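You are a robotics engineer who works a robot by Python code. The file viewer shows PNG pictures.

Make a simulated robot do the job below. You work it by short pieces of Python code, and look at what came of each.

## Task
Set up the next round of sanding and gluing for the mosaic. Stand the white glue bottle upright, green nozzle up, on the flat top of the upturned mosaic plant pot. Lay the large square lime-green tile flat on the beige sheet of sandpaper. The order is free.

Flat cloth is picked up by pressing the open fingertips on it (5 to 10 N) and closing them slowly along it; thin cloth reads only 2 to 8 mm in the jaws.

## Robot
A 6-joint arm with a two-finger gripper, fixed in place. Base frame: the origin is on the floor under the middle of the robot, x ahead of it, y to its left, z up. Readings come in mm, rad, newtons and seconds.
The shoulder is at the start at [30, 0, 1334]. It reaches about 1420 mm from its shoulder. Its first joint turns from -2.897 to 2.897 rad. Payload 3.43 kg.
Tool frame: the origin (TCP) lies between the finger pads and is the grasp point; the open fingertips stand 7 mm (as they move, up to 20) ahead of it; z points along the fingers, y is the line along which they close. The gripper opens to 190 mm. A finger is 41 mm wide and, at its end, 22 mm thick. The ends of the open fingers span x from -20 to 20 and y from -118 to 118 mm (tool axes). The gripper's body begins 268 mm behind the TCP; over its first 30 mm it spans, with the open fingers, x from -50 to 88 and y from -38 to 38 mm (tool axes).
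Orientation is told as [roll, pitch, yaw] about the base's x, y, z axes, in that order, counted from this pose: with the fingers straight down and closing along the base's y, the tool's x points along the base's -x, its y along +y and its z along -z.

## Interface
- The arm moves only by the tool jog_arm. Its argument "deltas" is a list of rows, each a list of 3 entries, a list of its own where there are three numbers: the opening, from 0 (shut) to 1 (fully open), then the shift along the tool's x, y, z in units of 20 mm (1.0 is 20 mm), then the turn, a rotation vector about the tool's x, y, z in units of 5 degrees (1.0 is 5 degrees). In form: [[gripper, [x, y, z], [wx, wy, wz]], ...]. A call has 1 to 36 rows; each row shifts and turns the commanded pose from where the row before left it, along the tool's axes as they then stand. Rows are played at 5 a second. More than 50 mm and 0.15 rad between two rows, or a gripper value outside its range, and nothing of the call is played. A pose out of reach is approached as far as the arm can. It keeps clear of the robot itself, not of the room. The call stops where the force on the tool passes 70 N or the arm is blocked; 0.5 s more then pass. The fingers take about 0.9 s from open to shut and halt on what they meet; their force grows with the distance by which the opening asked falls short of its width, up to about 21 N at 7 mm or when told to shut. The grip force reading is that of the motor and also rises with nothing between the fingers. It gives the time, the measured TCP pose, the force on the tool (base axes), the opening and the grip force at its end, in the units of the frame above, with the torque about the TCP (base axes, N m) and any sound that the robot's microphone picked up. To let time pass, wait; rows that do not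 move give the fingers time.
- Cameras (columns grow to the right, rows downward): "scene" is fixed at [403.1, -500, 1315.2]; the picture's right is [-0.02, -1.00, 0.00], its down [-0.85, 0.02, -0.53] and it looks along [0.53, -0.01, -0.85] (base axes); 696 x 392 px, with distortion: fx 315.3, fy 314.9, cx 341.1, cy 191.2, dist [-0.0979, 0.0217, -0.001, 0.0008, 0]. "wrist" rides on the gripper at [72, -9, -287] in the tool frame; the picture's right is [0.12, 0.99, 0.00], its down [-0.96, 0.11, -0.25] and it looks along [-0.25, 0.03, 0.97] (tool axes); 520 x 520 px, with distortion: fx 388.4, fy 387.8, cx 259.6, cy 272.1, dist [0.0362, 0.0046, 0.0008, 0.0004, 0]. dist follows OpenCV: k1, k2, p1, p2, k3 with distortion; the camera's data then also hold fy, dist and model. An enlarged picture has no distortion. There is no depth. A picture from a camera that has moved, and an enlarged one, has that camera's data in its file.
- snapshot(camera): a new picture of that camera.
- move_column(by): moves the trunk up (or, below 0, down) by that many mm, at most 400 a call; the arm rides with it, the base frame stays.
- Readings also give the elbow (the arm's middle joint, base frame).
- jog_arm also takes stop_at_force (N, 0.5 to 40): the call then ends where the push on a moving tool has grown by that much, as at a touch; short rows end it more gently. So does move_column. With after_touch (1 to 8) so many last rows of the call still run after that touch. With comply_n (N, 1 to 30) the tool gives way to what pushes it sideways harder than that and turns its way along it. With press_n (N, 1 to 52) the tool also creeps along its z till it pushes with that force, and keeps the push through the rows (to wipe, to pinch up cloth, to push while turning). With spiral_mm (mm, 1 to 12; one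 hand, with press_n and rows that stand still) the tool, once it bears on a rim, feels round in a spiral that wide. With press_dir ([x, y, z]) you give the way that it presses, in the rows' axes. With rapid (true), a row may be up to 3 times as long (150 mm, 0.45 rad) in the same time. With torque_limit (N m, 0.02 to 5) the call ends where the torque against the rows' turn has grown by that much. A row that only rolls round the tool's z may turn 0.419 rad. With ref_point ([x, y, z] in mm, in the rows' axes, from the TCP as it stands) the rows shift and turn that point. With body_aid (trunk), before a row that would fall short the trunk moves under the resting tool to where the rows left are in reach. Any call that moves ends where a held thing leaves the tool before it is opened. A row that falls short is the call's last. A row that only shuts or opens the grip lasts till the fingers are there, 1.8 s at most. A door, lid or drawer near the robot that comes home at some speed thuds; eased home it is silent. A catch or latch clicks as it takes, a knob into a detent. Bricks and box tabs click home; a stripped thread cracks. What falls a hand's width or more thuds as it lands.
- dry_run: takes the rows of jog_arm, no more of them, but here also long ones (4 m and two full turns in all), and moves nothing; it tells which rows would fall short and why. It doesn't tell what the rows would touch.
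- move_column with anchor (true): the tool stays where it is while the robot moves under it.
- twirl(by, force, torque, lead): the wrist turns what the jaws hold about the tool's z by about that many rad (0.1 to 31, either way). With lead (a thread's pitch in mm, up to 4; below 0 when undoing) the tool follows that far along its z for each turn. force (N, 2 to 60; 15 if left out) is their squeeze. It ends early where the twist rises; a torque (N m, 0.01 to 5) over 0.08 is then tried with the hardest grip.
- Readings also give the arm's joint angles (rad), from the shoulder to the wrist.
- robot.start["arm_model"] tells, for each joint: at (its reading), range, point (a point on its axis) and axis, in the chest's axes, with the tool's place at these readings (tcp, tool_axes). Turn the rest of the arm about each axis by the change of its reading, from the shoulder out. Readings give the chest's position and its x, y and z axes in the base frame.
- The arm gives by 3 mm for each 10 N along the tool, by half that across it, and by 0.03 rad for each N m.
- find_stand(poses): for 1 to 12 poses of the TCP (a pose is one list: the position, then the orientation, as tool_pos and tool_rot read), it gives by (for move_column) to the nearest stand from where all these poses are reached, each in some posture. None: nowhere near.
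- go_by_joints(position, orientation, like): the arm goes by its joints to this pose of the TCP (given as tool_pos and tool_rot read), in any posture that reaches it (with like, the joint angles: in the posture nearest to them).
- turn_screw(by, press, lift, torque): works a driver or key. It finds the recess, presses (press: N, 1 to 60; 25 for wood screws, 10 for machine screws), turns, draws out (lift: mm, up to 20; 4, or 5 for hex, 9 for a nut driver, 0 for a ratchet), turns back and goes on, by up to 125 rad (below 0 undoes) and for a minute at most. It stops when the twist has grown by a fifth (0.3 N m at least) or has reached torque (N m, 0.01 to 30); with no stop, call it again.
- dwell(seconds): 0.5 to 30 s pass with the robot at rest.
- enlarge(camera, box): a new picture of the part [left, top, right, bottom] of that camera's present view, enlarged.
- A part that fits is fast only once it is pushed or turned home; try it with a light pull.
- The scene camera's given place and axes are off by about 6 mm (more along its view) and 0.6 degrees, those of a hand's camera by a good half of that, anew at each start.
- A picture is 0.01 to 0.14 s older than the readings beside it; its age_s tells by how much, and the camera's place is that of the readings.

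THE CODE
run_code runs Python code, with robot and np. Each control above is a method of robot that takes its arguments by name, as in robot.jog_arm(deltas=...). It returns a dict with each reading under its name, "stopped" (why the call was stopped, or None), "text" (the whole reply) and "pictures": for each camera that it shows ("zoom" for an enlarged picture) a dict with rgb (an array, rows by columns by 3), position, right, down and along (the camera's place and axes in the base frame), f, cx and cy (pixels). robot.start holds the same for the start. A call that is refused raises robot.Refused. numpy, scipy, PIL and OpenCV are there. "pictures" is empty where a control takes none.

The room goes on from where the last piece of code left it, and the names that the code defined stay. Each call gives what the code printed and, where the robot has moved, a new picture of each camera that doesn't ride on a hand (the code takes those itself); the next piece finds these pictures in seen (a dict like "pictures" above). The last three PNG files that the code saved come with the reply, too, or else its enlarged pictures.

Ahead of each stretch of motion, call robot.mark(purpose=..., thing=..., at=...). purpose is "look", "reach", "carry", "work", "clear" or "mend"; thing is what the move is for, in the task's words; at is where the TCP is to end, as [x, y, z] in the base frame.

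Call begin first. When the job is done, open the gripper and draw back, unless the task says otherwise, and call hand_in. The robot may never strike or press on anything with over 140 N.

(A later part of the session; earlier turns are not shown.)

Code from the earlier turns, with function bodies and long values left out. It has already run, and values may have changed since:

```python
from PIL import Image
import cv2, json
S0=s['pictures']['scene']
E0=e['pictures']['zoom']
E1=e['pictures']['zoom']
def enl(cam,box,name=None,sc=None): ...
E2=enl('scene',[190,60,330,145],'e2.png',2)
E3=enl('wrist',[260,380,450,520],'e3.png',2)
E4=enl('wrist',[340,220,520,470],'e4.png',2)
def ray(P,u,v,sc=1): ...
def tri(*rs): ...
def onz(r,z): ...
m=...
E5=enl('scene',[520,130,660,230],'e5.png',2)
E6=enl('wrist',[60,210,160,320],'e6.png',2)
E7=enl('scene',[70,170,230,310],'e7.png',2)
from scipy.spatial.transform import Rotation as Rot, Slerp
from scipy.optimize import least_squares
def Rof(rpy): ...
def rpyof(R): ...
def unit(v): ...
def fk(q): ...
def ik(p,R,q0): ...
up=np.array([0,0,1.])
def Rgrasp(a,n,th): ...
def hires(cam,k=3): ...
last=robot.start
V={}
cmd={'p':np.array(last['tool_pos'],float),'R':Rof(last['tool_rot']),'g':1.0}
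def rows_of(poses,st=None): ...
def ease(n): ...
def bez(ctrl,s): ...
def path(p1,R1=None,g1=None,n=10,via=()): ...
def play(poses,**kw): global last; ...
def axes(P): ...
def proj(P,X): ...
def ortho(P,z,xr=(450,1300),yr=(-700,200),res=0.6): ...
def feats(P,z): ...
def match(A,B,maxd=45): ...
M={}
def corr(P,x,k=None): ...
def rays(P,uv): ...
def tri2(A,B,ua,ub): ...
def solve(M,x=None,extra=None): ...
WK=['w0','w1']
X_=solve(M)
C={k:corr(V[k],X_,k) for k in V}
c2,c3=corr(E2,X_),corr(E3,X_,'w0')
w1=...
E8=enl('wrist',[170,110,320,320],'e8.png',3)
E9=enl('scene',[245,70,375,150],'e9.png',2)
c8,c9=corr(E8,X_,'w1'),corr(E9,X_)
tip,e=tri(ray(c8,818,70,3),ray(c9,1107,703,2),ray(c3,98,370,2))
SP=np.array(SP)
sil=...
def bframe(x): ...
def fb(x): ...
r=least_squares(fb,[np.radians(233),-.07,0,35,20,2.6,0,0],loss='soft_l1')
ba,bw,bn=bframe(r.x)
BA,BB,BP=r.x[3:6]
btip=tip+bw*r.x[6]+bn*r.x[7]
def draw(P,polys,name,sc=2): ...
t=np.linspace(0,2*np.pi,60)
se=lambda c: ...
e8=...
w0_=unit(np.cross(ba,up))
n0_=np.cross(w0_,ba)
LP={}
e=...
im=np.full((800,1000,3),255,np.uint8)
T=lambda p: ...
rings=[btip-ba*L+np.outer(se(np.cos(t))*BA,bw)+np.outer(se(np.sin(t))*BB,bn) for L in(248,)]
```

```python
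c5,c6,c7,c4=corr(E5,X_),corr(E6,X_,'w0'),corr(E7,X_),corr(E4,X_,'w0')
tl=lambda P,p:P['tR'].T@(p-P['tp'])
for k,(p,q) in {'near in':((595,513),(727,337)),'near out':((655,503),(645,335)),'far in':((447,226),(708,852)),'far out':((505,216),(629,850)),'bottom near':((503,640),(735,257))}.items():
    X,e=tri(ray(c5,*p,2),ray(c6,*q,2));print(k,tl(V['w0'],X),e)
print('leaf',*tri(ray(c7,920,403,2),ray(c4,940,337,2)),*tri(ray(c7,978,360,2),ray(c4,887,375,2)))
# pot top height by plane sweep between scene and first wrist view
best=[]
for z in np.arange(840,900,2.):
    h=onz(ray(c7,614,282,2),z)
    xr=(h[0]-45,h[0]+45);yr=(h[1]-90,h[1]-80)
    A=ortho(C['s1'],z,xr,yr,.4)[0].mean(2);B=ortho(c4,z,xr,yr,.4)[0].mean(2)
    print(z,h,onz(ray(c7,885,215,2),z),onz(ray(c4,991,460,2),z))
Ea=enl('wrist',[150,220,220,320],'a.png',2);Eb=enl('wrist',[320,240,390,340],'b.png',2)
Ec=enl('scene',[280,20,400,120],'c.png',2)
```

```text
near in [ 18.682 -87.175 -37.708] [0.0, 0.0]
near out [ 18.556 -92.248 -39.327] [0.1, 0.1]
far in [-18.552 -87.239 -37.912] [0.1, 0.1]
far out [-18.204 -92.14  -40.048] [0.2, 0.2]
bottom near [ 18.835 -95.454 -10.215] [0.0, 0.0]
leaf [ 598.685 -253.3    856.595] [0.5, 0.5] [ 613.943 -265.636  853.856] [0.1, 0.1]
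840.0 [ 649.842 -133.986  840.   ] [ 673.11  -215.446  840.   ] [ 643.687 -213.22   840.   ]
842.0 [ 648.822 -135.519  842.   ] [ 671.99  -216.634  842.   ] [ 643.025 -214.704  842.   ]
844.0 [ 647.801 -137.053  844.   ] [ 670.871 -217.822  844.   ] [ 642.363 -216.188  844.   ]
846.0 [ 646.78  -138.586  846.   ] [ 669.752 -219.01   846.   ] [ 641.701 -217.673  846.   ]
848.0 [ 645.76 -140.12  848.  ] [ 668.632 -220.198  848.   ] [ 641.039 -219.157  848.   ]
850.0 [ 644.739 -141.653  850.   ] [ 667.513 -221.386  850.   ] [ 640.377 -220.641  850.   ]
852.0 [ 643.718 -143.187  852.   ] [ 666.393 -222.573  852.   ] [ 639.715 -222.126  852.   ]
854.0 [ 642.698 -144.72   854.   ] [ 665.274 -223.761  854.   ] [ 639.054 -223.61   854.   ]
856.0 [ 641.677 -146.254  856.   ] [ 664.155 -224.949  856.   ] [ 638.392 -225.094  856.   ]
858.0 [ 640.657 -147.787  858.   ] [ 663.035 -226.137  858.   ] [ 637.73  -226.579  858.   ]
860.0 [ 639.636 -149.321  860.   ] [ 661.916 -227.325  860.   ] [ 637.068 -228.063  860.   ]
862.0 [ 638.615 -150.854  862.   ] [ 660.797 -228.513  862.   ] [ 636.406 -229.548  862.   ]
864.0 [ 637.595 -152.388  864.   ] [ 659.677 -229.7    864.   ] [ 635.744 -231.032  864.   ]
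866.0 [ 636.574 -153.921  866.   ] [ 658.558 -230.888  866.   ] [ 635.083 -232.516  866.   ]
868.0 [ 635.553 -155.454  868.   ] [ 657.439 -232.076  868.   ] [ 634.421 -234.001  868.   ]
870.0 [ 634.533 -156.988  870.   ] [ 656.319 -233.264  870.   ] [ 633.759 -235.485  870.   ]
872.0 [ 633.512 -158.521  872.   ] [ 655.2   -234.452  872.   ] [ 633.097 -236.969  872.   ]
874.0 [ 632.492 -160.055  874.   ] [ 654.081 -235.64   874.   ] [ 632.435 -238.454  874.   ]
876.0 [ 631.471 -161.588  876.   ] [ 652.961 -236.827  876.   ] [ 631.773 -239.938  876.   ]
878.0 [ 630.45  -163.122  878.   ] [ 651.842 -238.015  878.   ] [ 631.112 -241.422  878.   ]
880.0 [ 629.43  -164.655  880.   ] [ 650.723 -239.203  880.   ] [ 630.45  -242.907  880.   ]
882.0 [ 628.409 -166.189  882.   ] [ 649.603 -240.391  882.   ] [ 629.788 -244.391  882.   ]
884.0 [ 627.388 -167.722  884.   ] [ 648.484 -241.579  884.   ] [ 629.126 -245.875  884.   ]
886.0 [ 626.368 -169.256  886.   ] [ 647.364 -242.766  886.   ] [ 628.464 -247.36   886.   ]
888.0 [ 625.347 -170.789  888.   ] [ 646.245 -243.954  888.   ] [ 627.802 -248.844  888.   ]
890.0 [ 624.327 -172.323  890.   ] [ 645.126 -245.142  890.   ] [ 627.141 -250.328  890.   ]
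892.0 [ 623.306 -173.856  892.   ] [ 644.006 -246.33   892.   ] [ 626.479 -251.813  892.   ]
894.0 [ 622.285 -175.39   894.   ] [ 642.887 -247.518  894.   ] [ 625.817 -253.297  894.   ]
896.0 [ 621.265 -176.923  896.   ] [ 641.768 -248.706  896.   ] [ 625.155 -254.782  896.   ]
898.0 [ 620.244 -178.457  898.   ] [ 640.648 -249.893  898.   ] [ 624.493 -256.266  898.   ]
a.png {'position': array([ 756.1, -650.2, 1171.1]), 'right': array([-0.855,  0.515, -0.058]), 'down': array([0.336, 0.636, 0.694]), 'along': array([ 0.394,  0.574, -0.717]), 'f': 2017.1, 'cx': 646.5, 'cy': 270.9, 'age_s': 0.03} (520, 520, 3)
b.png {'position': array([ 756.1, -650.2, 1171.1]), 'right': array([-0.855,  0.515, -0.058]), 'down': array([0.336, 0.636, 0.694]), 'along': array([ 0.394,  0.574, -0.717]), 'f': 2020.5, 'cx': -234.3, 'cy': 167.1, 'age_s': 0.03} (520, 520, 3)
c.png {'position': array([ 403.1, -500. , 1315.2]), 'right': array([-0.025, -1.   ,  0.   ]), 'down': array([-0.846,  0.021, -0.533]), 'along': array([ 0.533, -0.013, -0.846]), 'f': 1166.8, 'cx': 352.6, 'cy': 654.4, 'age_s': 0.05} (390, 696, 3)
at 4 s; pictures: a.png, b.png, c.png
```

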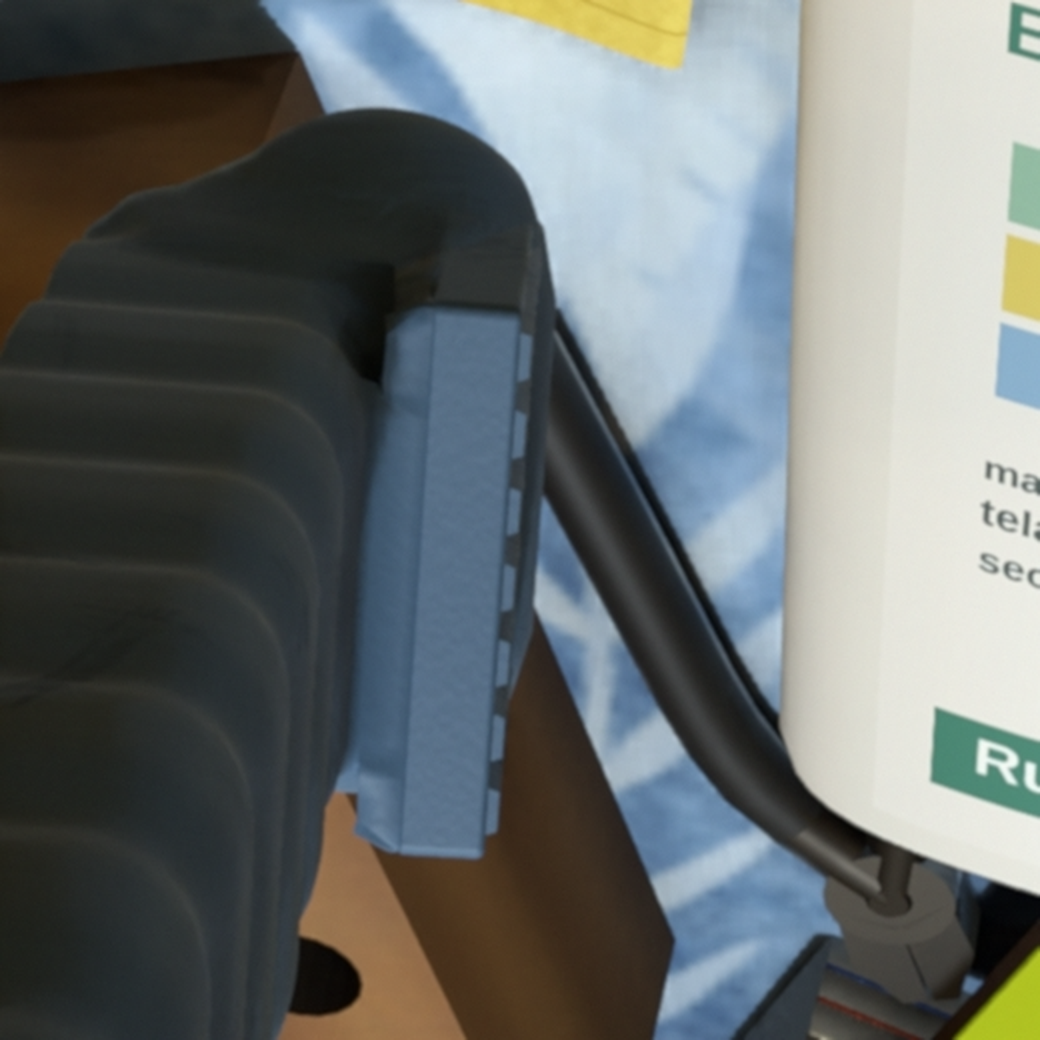

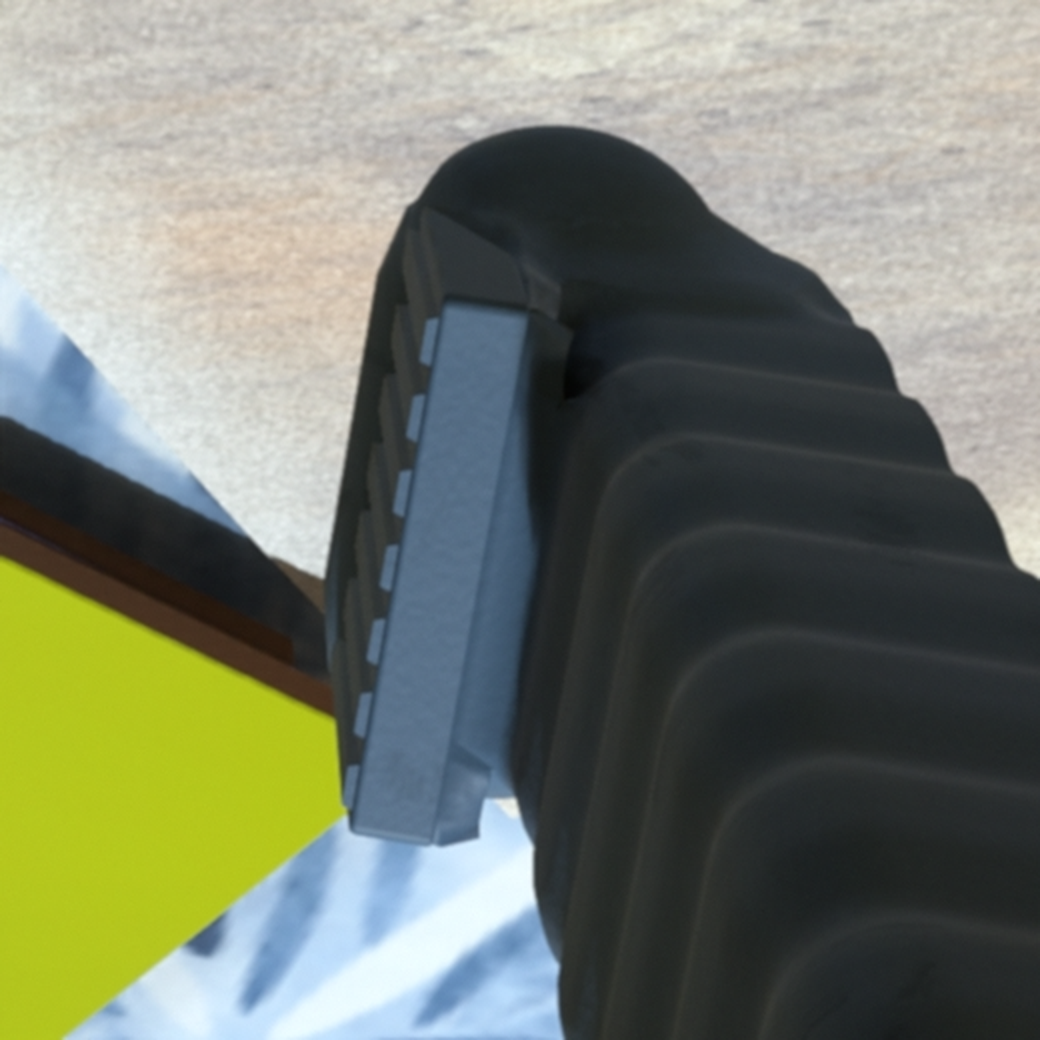

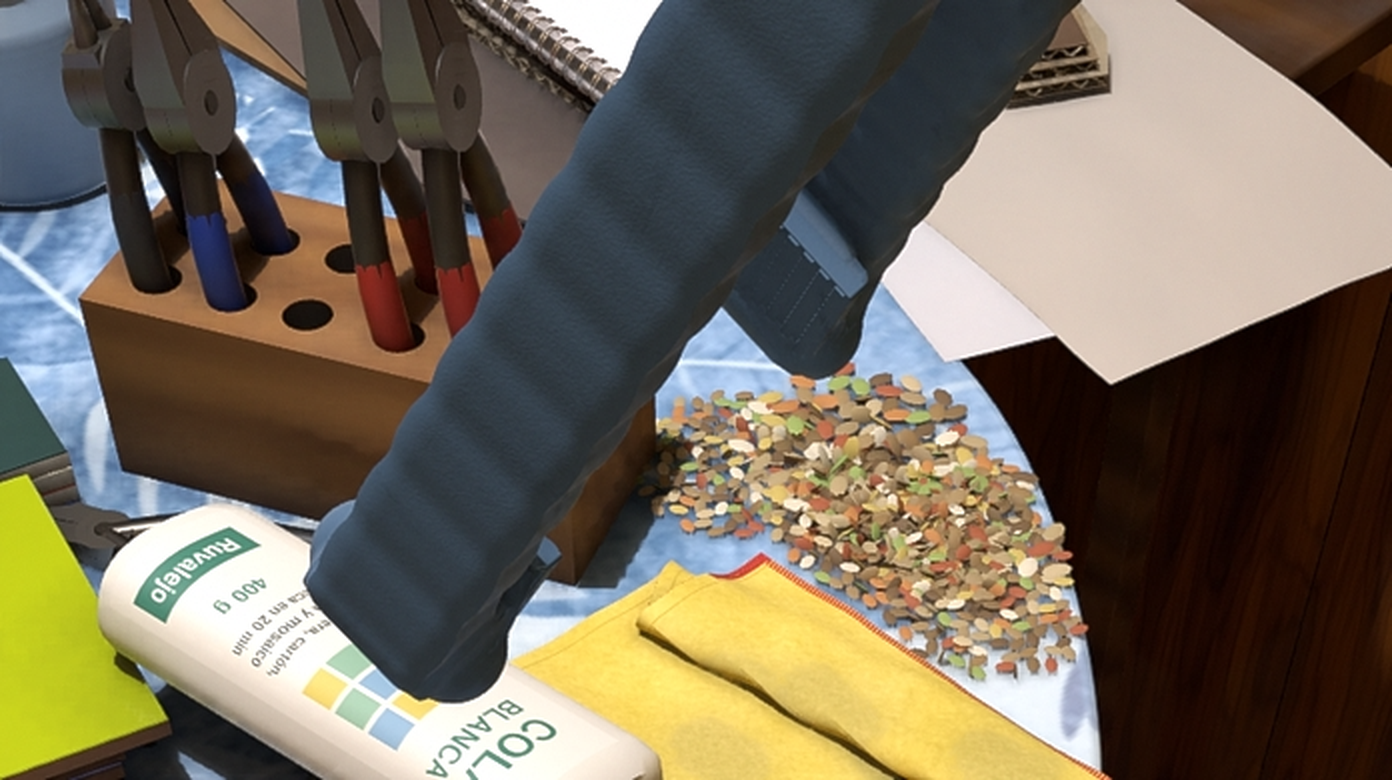

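```python
for E in(Ea,Eb):E['cam']='wrist'
Ec['cam']='scene';ca,cb,cc=corr(Ea,X_,'w1'),corr(Eb,X_,'w1'),corr(Ec,X_)
for k,(p,q) in {'near in':((853,296),(519,316)),'near out':((868,280),(435,308)),'bottom near':((808,352),(535,222))}.items():
    X,e=tri(ray(cc,*p,2),ray(ca,*q,2));print(k,tl(V['w1'],X),e)
def sync(): cmd.update(p=np.array(last['tool_pos'],float),R=Rof(last['tool_rot']))
ro=np.radians(4);ng=n0_*np.cos(ro)-w0_*np.sin(ro)
Rg=Rgrasp(ba,ng,6);bc=btip-ba*156
pg=bc+Rg[:,2]*1.5
for sy in(-1,1):
    print([ (pg+Rg@np.array([sx*17,sy*y,z])).round(1) for sx in(-1,1) for y,z in((47,18.5),(63,16.5))])
qg,c=ik(pg,Rg,last['joint angles']);print('pick',pg,rpyof(Rg),qg)
for az in(95,105,115,125):
    h=np.array([np.cos(np.radians(az)),np.sin(np.radians(az)),0]);Rp=Rgrasp(up,h,6);pp=np.array([637,-153,957.])
    sl=Slerp([0,1],Rot.from_matrix([Rg,Rp]));q=qg;qs=[]
    for s in np.linspace(0,1,15):
        q,c=ik(pg+(pp-pg)*s+up*120*np.sin(np.pi*s),sl(s).as_matrix(),q);qs.append(q)
    print(az,q,np.abs(np.array(qs)[:,5]).min().round(2),'elbow,wrist',fk(q)[2][[3,5]].round().tolist())
print('box corner',onz(ray(c7,318,140,2),763),'pink',onz(ray(corr({**S0,'cam':'scene'},X_),104,165),763))
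sync()
p1=pg-Rg[:,2]*30
P=path(p1,Rg,104/190,n=11,via=[pg-Rg[:,2]*120])
robot.mark(purpose='reach',thing='white glue bottle',at=pg.tolist())
play(P)
V['w2']=hires('wrist');Image.fromarray(V['w2']['rgb']).save('w2.png')
```

```text
near in [ 15.783 -56.249 -31.284] [0.1, 0.1]
near out [ 15.796 -61.332 -32.955] [0.1, 0.1]
bottom near [ 15.654 -60.654  -3.365] [0.8, 0.8]
[array([1014.1, -415.8,  772.8]), array([1026.7, -425.7,  773.6]), array([ 993.7, -442.4,  766.9]), array([1006.3, -452.3,  767.8])]
[array([ 939. , -359.6,  779.3]), array([ 926.1, -350.4,  782.4]), array([ 918.6, -386.1,  773.5]), array([ 905.7, -376.9,  776.5])]
pick [ 965.421 -404.291  791.292] [ 0.071 -0.174  0.916] [ 0.482  1.626  0.     0.183  0.188  1.317 -1.444]
95 [-0.424  1.329  0.     1.771 -1.23   1.48  -0.039] 0.91 elbow,wrist [[544.0, 232.0, 1428.0], [601.0, 258.0, 1000.0]]
105 [-0.455  1.321  0.     1.939 -1.39   1.444  0.117] 0.81 elbow,wrist [[536.0, 248.0, 1433.0], [530.0, 246.0, 1000.0]]
115 [-0.471  1.333  0.     2.095 -1.566  1.46   0.289] 0.72 elbow,wrist [[533.0, 257.0, 1425.0], [463.0, 221.0, 1000.0]]
125 [-0.462  1.37   0.     2.238 -1.75   1.543  0.462] 0.62 elbow,wrist [[538.0, 254.0, 1405.0], [400.0, 185.0, 1000.0]]
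box corner [754.589  65.399 763.   ] pink [836.867  44.493 763.   ]
t: 6.2
tool_pos: [941.8, -435.3, 897.1]
tool_rot: [0.035, -0.335, 0.921]
ft_force: [0.4, 0.5, 0.3]
wrist_torque: [0.09, 0.21, 0.06]
opening: 108.5
grasp_force: 0.1
joint angles: [0.579, 1.534, 0.0, 0.176, 0.339, 1.449, -1.552]
elbow: [505.0, -315.2, 1308.3]
out of reach, approached as far as the arm can: row 6 (row 6: the arm is stretched; short by 8.0 mm and 0.017 rad)
joints allow a turn about the tool's z of: [4.538, -1.396]
trunk travel left (down, up): [-311.0, 129.0]
chest position: [2.3, -1.3, 1330.4]
chest axes: [[1.0, -0.0005, -0.0021], [0.0005, 1.0, 0.0009], [0.0021, -0.0009, 1.0]]
cmd [ 963.954 -409.68   820.767] [ 0.071 -0.174  0.916]
at 6 s; pictures: scene, w2.png
```

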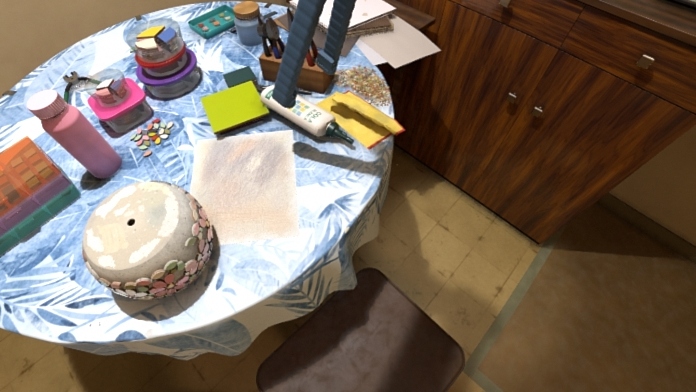

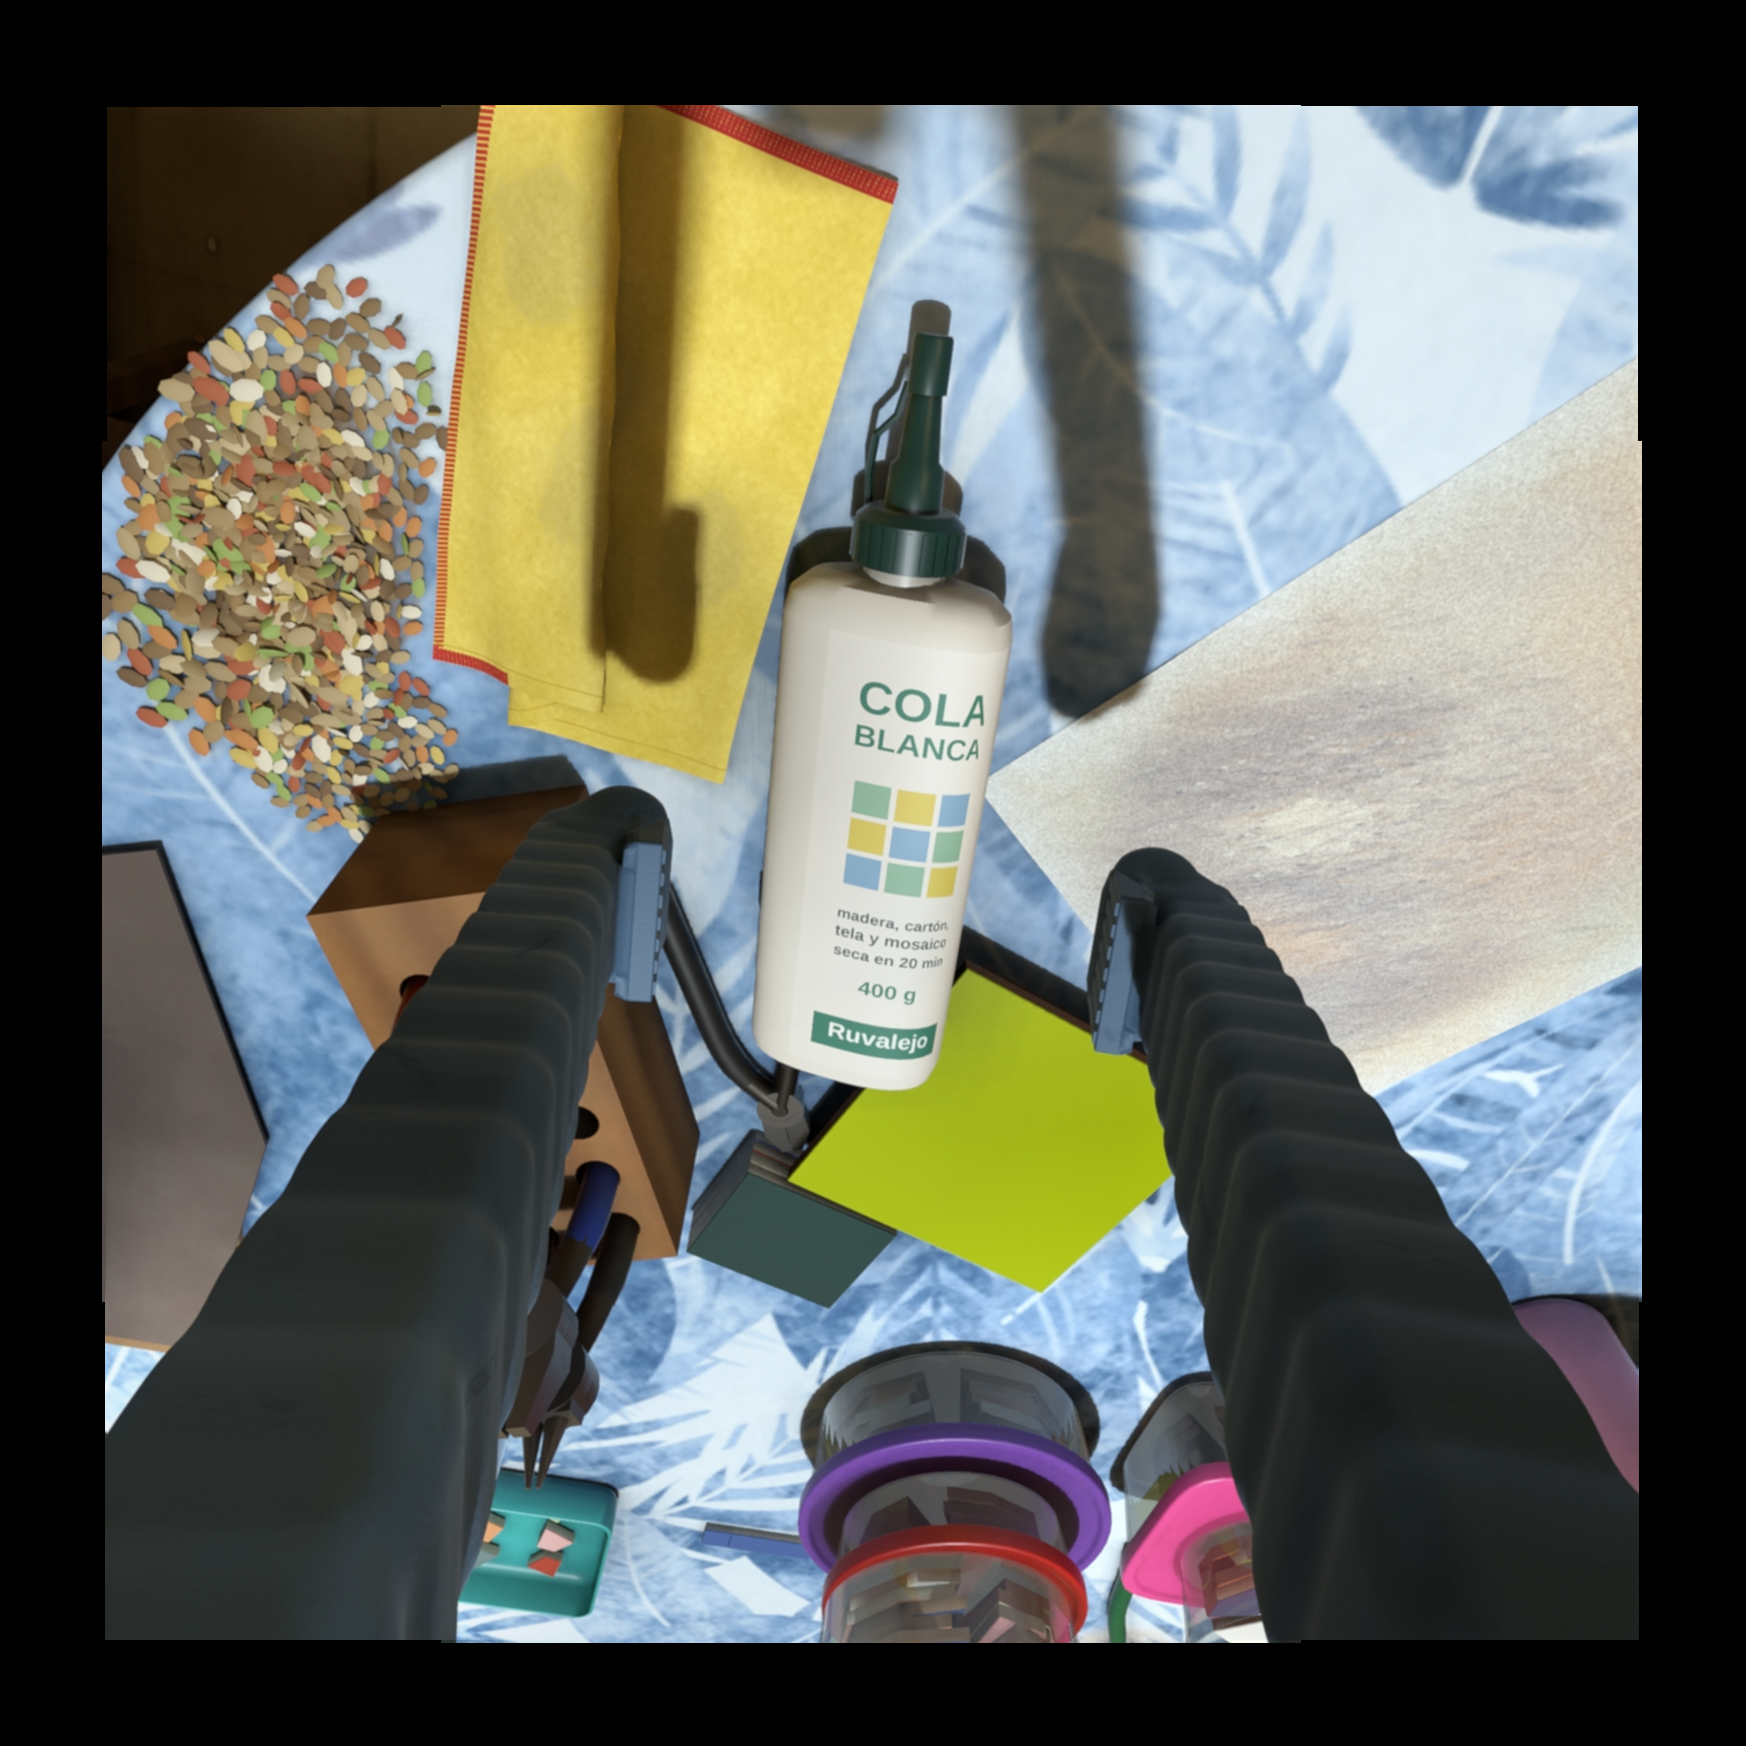

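```python
def play(poses,check=True,**kw):
    global last
    rows=rows_of(poses)
    if check:
        t=robot.dry_run(deltas=rows)['text']
        if 'every row is in reach' not in t: raise RuntimeError(t)
    last=robot.jog_arm(deltas=rows,**kw); sync()
    print(last['text']); print('aim',poses[-1][0],rpyof(poses[-1][1]))
    return last
sync()
F={k:feats(corr(V[k],X_,k),765) for k in('w0','w1','w2','s1')}
for i,j in(('w0','w2'),('w2','s1')): M[i,j]=match(F[i],F[j])
WK=['w0','w1','w2']
def extra(x):
    r=[]
    a5,a6=corr(E5,x),corr(E6,x,'w0')
    for (p,q),sx in((((595,513),(727,337)),1),(((447,226),(708,852)),-1)):
        X,e=tri(ray(a5,*p,2),ray(a6,*q,2));r+=[(tl(V['w0'],X)[0]-18.6*sx)/.4,e[0]/.3]
    X,e=tri(ray(corr(Ec,x),853,296,2),ray(corr(Ea,x,'w1'),519,316,2));r+=[(tl(V['w1'],X)[0]-18.6)/.5,e[0]/.3]
    return np.array(r)
def tray(P,E,u,v,sc=2):
    o,d=ray(E,u,v,sc);return tl(P,o),P['tR'].T@d
for k in WK: print(k,tl(V[k],V[k]['position']),V[k]['tR'].T@V[k]['along'],V[k]['tR'].T@V[k]['right'])
for z in(-33,-31,-29):
    print([onz(tray(V['w1'],E,*p),z) for E,p in((ca,(519,316)),(ca,(482,857)),(cb,(444,302)),(cb,(352,831)))])
X2=solve(M,X_)
print(extra(X2))
Rg=Rgrasp(ba,n0_,7);pg=bc+Rg[:,2]*2
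P=path(pg-Rg[:,2]*25,Rg,104/190,n=8,via=[pg-Rg[:,2]*70])
print(robot.dry_run(deltas=rows_of(P+[(pg,Rg,.5)]))['text'],ik(pg,Rg,qg)[0])
```

```text
w0 [  73.502   -6.666 -287.533] [-0.246  0.028  0.969] [0.117 0.993 0.001]
w1 [  71.089   -9.177 -286.179] [-0.245  0.029  0.969] [0.118 0.993 0.   ]
w2 [  71.004   -8.757 -286.421] [-0.246  0.028  0.969] [0.117 0.993 0.001]
[array([ 16.036, -55.96 , -33.   ]), array([-20.435, -55.886, -33.   ]), array([ 16.077,  52.521, -33.   ]), array([-20.281,  52.643, -33.   ])]
[array([ 15.601, -56.315, -31.   ]), array([-21.159, -56.241, -31.   ]), array([ 15.643,  53.027, -31.   ]), array([-21.004,  53.149, -31.   ])]
[array([ 15.167, -56.67 , -29.   ]), array([-21.882, -56.596, -29.   ]), array([ 15.209,  53.532, -29.   ]), array([-21.727,  53.656, -29.   ])]
0 84.9 [(1662, 0), (1428, 0), (2452, 0), (888, 0), (1733, 0)]
1 130.0 [(1654, 269), (1421, 1006), (2444, 122), (885, 69), (1732, 34)]
2 276.2 [(1653, 1469), (1421, 1174), (2444, 2215), (885, 718), (1732, 1607)]
[ -0.313   1.91    3.062   0.     -0.005  -0.001  -5.962  -4.216   8.765   0.003  -0.006  -0.006 766.455   0.     -0.001   0.1    -0.212  -0.109
   0.      0.     -0.      0.122  -0.02    0.332  -0.002  -0.001  -0.001  -0.331   0.101  -0.232   0.002   0.001   0.001]
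sd [1.724 1.355 2.319 0.001 0.001 0.002 1.608 1.732 2.088 0.001 0.002 0.002 2.578 0.001 0.001]
[ -6.887   0.667  -6.735   1.    -11.127   0.333]
would fall short: row 9 (row 9: the arm is stretched; short by 25.0 mm and 0.0 rad; the last pose is in reach with the trunk moved by -50.0 mm; with body_aid the robot looks for a place from which the rows are in reach) [ 0.485  1.629  0.     0.183  0.196  1.289 -1.457]
at 6 s; pictures: scene
```

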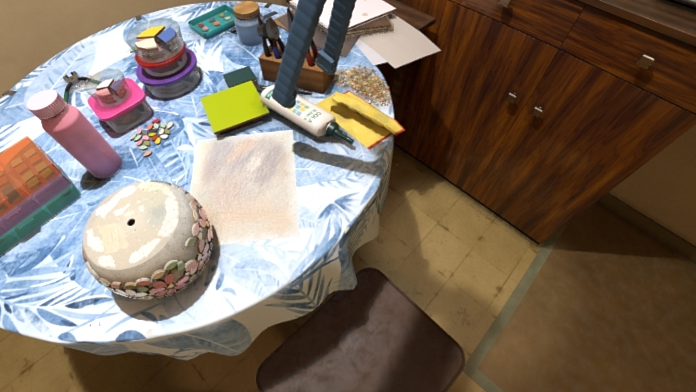

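```python
CAM=np.array([72,-9,-287.]); MNT=V['w1']['tR'].T@axes(V['w1'])
def camtcp(P):
    P['tR']=axes(P)@MNT.T; P['tp']=P['position']-P['tR']@CAM
for k in WK: camtcp(V[k]);print(V[k]['tp'],rpyof(V[k]['tR']))
def extra(x):
    r=[]
    a5,a6=corr(E5,x),corr(E6,x,'w0')
    for (p,q) in(((595,513),(727,337)),((447,226),(708,852))):
        X,e=tri(ray(a5,*p,2),ray(a6,*q,2));o,d=ray(a5,*p,2);r+=list(np.cross(X-o,d)/.3)
    aa,ab=corr(Ea,x),corr(Eb,x)
    c=np.mean([onz(tray(V['w1'],E,*p),-31) for E,p in((aa,(519,316)),(aa,(482,857)),(ab,(444,302)),(ab,(352,831)))],0)
    return np.r_[r,c[:2]/.3]
X_=solve(M,X2,extra);print(extra(X_))
C={k:corr(V[k],X_,k) for k in V}
c2,c3,c4,c7,c8,c9=corr(E2,X_),corr(E3,X_,'w0'),corr(E4,X_,'w0'),corr(E7,X_),corr(E8,X_,'w1'),corr(E9,X_)
tip,e=tri(ray(c8,818,70,3),ray(c9,1107,703,2),ray(c3,98,370,2),ray(C['w2'],934,337));print(tip,e)
sil=[ray(c8,543,620,3),ray(c8,523,1320,3),ray(c8,1000,660,3),ray(c8,897,1390,3),ray(c9,262,340,2),ray(c9,740,637,2),ray(c9,440,160,2),ray(c9,905,435,2),ray(c3,205,612,2),ray(c3,555,930,2),ray(c3,355,458,2),ray(c3,715,790,2)]
SP=[]
for (i,j),v in M.items():
    X,e,s=tri2(C[i],C[j],np.array([p[0] for p in v]),np.array([p[1] for p in v]))
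    ok=(abs(e)<.6)&(X[:,2]>800)&(X[:,2]<830)&(np.linalg.norm(X[:,:2]-[960,-395],axis=1)<75)&(s>.25);SP+=list(X[ok])
SP=np.array(SP)
r=least_squares(fb,[np.radians(233),-.07,-.27,35,20,2.6,0,0],loss='soft_l1');print(r.x,np.degrees(r.x[:3]))
ba,bw,bn=bframe(r.x);BA,BB,BP=r.x[3:6];btip=tip+bw*r.x[6]+bn*r.x[7];bc=btip-ba*156
w0_=unit(np.cross(ba,up));n0_=np.cross(w0_,ba)
LP={k:tri(ray(c2,*m[k][0],2),ray(c3,*m[k][1],2),ray(c8,*e8[k],3))[0] for k in e8}
ro=np.radians(-3);Rg=Rgrasp(ba,n0_*np.cos(ro)-w0_*np.sin(ro),7);pg=bc+Rg[:,2]*2
print('bc',bc,'pg',pg,ik(pg,Rg,[.5,1.4,0,.6,.2,1.2,-1.45]))
for sy in(-1,1): print([(pg+Rg@np.array([sx*17,sy*y,z])).round(1) for sx in(1,) for y,z in((47,18.5),(63,16.5))])
P=path(pg-Rg[:,2]*20,Rg,104/190,n=8,via=[pg-Rg[:,2]*70])
print(robot.dry_run(deltas=rows_of(P+[(pg,Rg,.5)]))['text'])
```

```text
[ 542.318 -590.998 1078.861] [ 0.001 -0.001  0.001]
[ 872.262 -480.148  958.444] [ 0.002 -0.523  0.925]
[ 942.521 -434.154  897.023] [ 0.035 -0.336  0.92 ]
0 86.4 [(1662, 0), (1428, 0), (2452, 0), (888, 0), (1733, 0)]
1 129.1 [(1654, 110), (1421, 226), (2444, 98), (885, 14), (1732, 26)]
2 126.5 [(1654, 93), (1421, 228), (2444, 98), (885, 14), (1732, 26)]
[ -0.454  -1.639   3.84    0.001  -0.006   0.003  -6.343  -1.235   8.282   0.002  -0.004  -0.003 770.237  -0.     -0.      0.062  -0.278  -0.061
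   0.     -0.     -0.      0.121  -0.405   0.646  -0.002  -0.001  -0.001  -0.235   0.542  -0.56    0.002   0.      0.001]
sd [0.498 0.435 1.857 0.001 0.001 0.002 0.957 1.097 1.761 0.001 0.002 0.002 1.886 0.002 0.002]
[-0.075  0.139 -0.176 -0.138  0.32  -0.411 -0.268 -0.075]
[ 871.043 -527.461  780.389] [0.6, 0.4, 0.7, 0.1]
[ 4.063 -0.07  -0.284 35.507 21.446  2.823  0.08  -0.244] [232.804  -3.995 -16.248]
bc [ 965.017 -403.399  791.046] pg [ 965.33  -403.158  789.085] (array([ 0.481,  1.495,  0.   ,  0.505,  0.206,  1.067, -1.496]), np.float64(2.6413028328986874e-24))
[array([ 995.5, -442.8,  770.2]), array([1007.9, -452.7,  773. ])]
[array([ 920.9, -385.8,  765.3]), array([ 907.9, -376.3,  766.4])]
every row is in reach
at 6 s; pictures: scene
```

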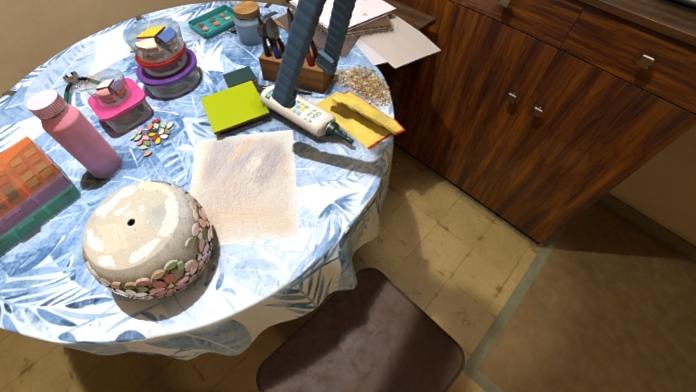

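```python
def solve(M,x=None,extra=None):
    sig=np.r_[[2.5,2.5,4],[.005]*3,[4,4,8],[.008]*3,[100,.001,.001],np.tile([.6]*3+[.001]*3,len(WK))]
    x0=np.zeros(len(sig));x0[12]=762
    x=x0.copy() if x is None else np.r_[x,np.zeros(len(sig)-len(x))]
    D={k:(np.array([p[0] for p in v]),np.array([p[1] for p in v])) for k,v in M.items()}
    for it in range(3):
        sel={};zs=[]
        for (i,j),(ua,ub) in D.items():
            X,e,s=tri2(corr(V[i],x,i),corr(V[j],x,j),ua,ub)
            ok=np.abs(e-np.median(e))<(4 if it==0 else 1.0)
            zz=np.arange(750,775,.25);zm=zz[np.argmax([(abs(X[ok,2]-z)<1).sum() for z in zz])];zs.append(zm)
            sel[i,j]=ok,(ok&(np.abs(X[:,2]-zm)*s<1.0) if it else np.zeros(len(X),bool))
        x[12]=np.median(zs)
        def f(x):
            r=[(x-x0)/sig]
            for (i,j),(ua,ub) in D.items():
                X,e,s=tri2(corr(V[i],x,i),corr(V[j],x,j),ua,ub);ok,pl=sel[i,j]
                h=(X[:,2]-x[12]-x[13]*(X[:,0]-850)-x[14]*(X[:,1]+350))*s
                r+=[np.arcsinh(e[ok]/.4)*.4,np.arcsinh(h[pl]/.4)*.4]
            if extra: r.append(extra(x))
            return np.concatenate(r)
        r=least_squares(f,x,x_scale=sig);x=r.x
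    print(round(r.cost,1),[(int(a.sum()),int(b.sum())) for a,b in sel.values()]);print(x);print('sd',np.sqrt(np.diag(np.linalg.inv(r.jac.T@r.jac)))[:15])
    return x
old=np.mean(list(LP.values()),0)
X_=solve(M,X_,extra)
C={k:corr(V[k],X_,k) for k in V}
c2,c3,c4,c7,c8,c9=corr(E2,X_),corr(E3,X_,'w0'),corr(E4,X_,'w0'),corr(E7,X_),corr(E8,X_,'w1'),corr(E9,X_)
LP={k:tri(ray(c2,*m[k][0],2),ray(c3,*m[k][1],2),ray(c8,*e8[k],3))[0] for k in e8}
sh=np.mean(list(LP.values()),0)-old;print('shift',sh);btip=btip+sh;bc=bc+sh;SP=SP+sh
ZT=X_[12];pg=bc+Rg[:,2]*2;print(ZT,pg)
def sync():
    P=robot.snapshot(camera='wrist')['pictures']['wrist'];camtcp(P)
    cmd.update(p=(2*P['tp']+np.array(last['tool_pos']))/3,R=Rot.from_matrix([P['tR'],Rof(last['tool_rot'])]).mean().as_matrix())
cmd['g']=108.5/190;sync()
robot.mark(purpose='reach',thing='white glue bottle',at=pg.tolist())
play(path(pg-Rg[:,2]*20,Rg,104/190,n=8,via=[pg-Rg[:,2]*70]));print(cmd['p'])
V['w3']=hires('wrist');camtcp(V['w3']);Image.fromarray(V['w3']['rgb']).save('w3.png')
enl('scene',[245,70,375,150],'b.png',2);
```

```text
289.2 [(1654, 1465), (1421, 1159), (2444, 2183), (885, 784), (1732, 1643)]
[ -0.266  -1.52    4.258   0.001  -0.007   0.002  -6.029  -0.799   9.217   0.003  -0.004  -0.004 761.276  -0.     -0.001   0.475  -0.447  -0.022
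   0.      0.      0.     -0.437  -0.224   0.568  -0.002  -0.001  -0.001  -0.084   0.536  -0.512   0.002   0.001   0.001]
sd [0.448 0.356 1.632 0.001 0.001 0.002 0.834 0.835 1.551 0.001 0.001 0.002 1.638 0.001 0.001]
shift [-0.126  0.245 -0.081]
761.2763536313477 [ 965.204 -402.913  789.004]
t: 8.2
tool_pos: [961.0, -406.1, 807.9]
tool_rot: [-0.052, -0.194, 0.927]
ft_force: [-0.9, -0.4, -0.7]
wrist_torque: [0.0, -0.02, 0.04]
opening: 105.4
grasp_force: 0.1
joint angles: [0.485, 1.44, 0.0, 0.586, 0.211, 1.04, -1.508]
elbow: [536.5, -265.6, 1365.5]
joints allow a turn about the tool's z of: [4.538, -1.396]
trunk travel left (down, up): [-311.0, 129.0]
chest position: [1.1, 0.6, 1334.7]
chest axes: [[1.0, -0.0005, -0.0011], [0.0005, 1.0, 0.0001], [0.0011, -0.0001, 1.0]]
aim [ 962.071 -405.322  808.61 ] [-0.053 -0.192  0.928]
[ 960.916 -405.227  807.752]
b.png {'position': array([ 403.1, -500. , 1315.2]), 'right': array([-0.025, -1.   ,  0.   ]), 'down': array([-0.846,  0.021, -0.533]), 'along': array([ 0.533, -0.013, -0.846]), 'f': 1483.9, 'cx': 498.5, 'cy': 583.9, 'age_s': 0.037} (390, 696, 3)
at 8 s; pictures: scene, w3.png, b.png
```

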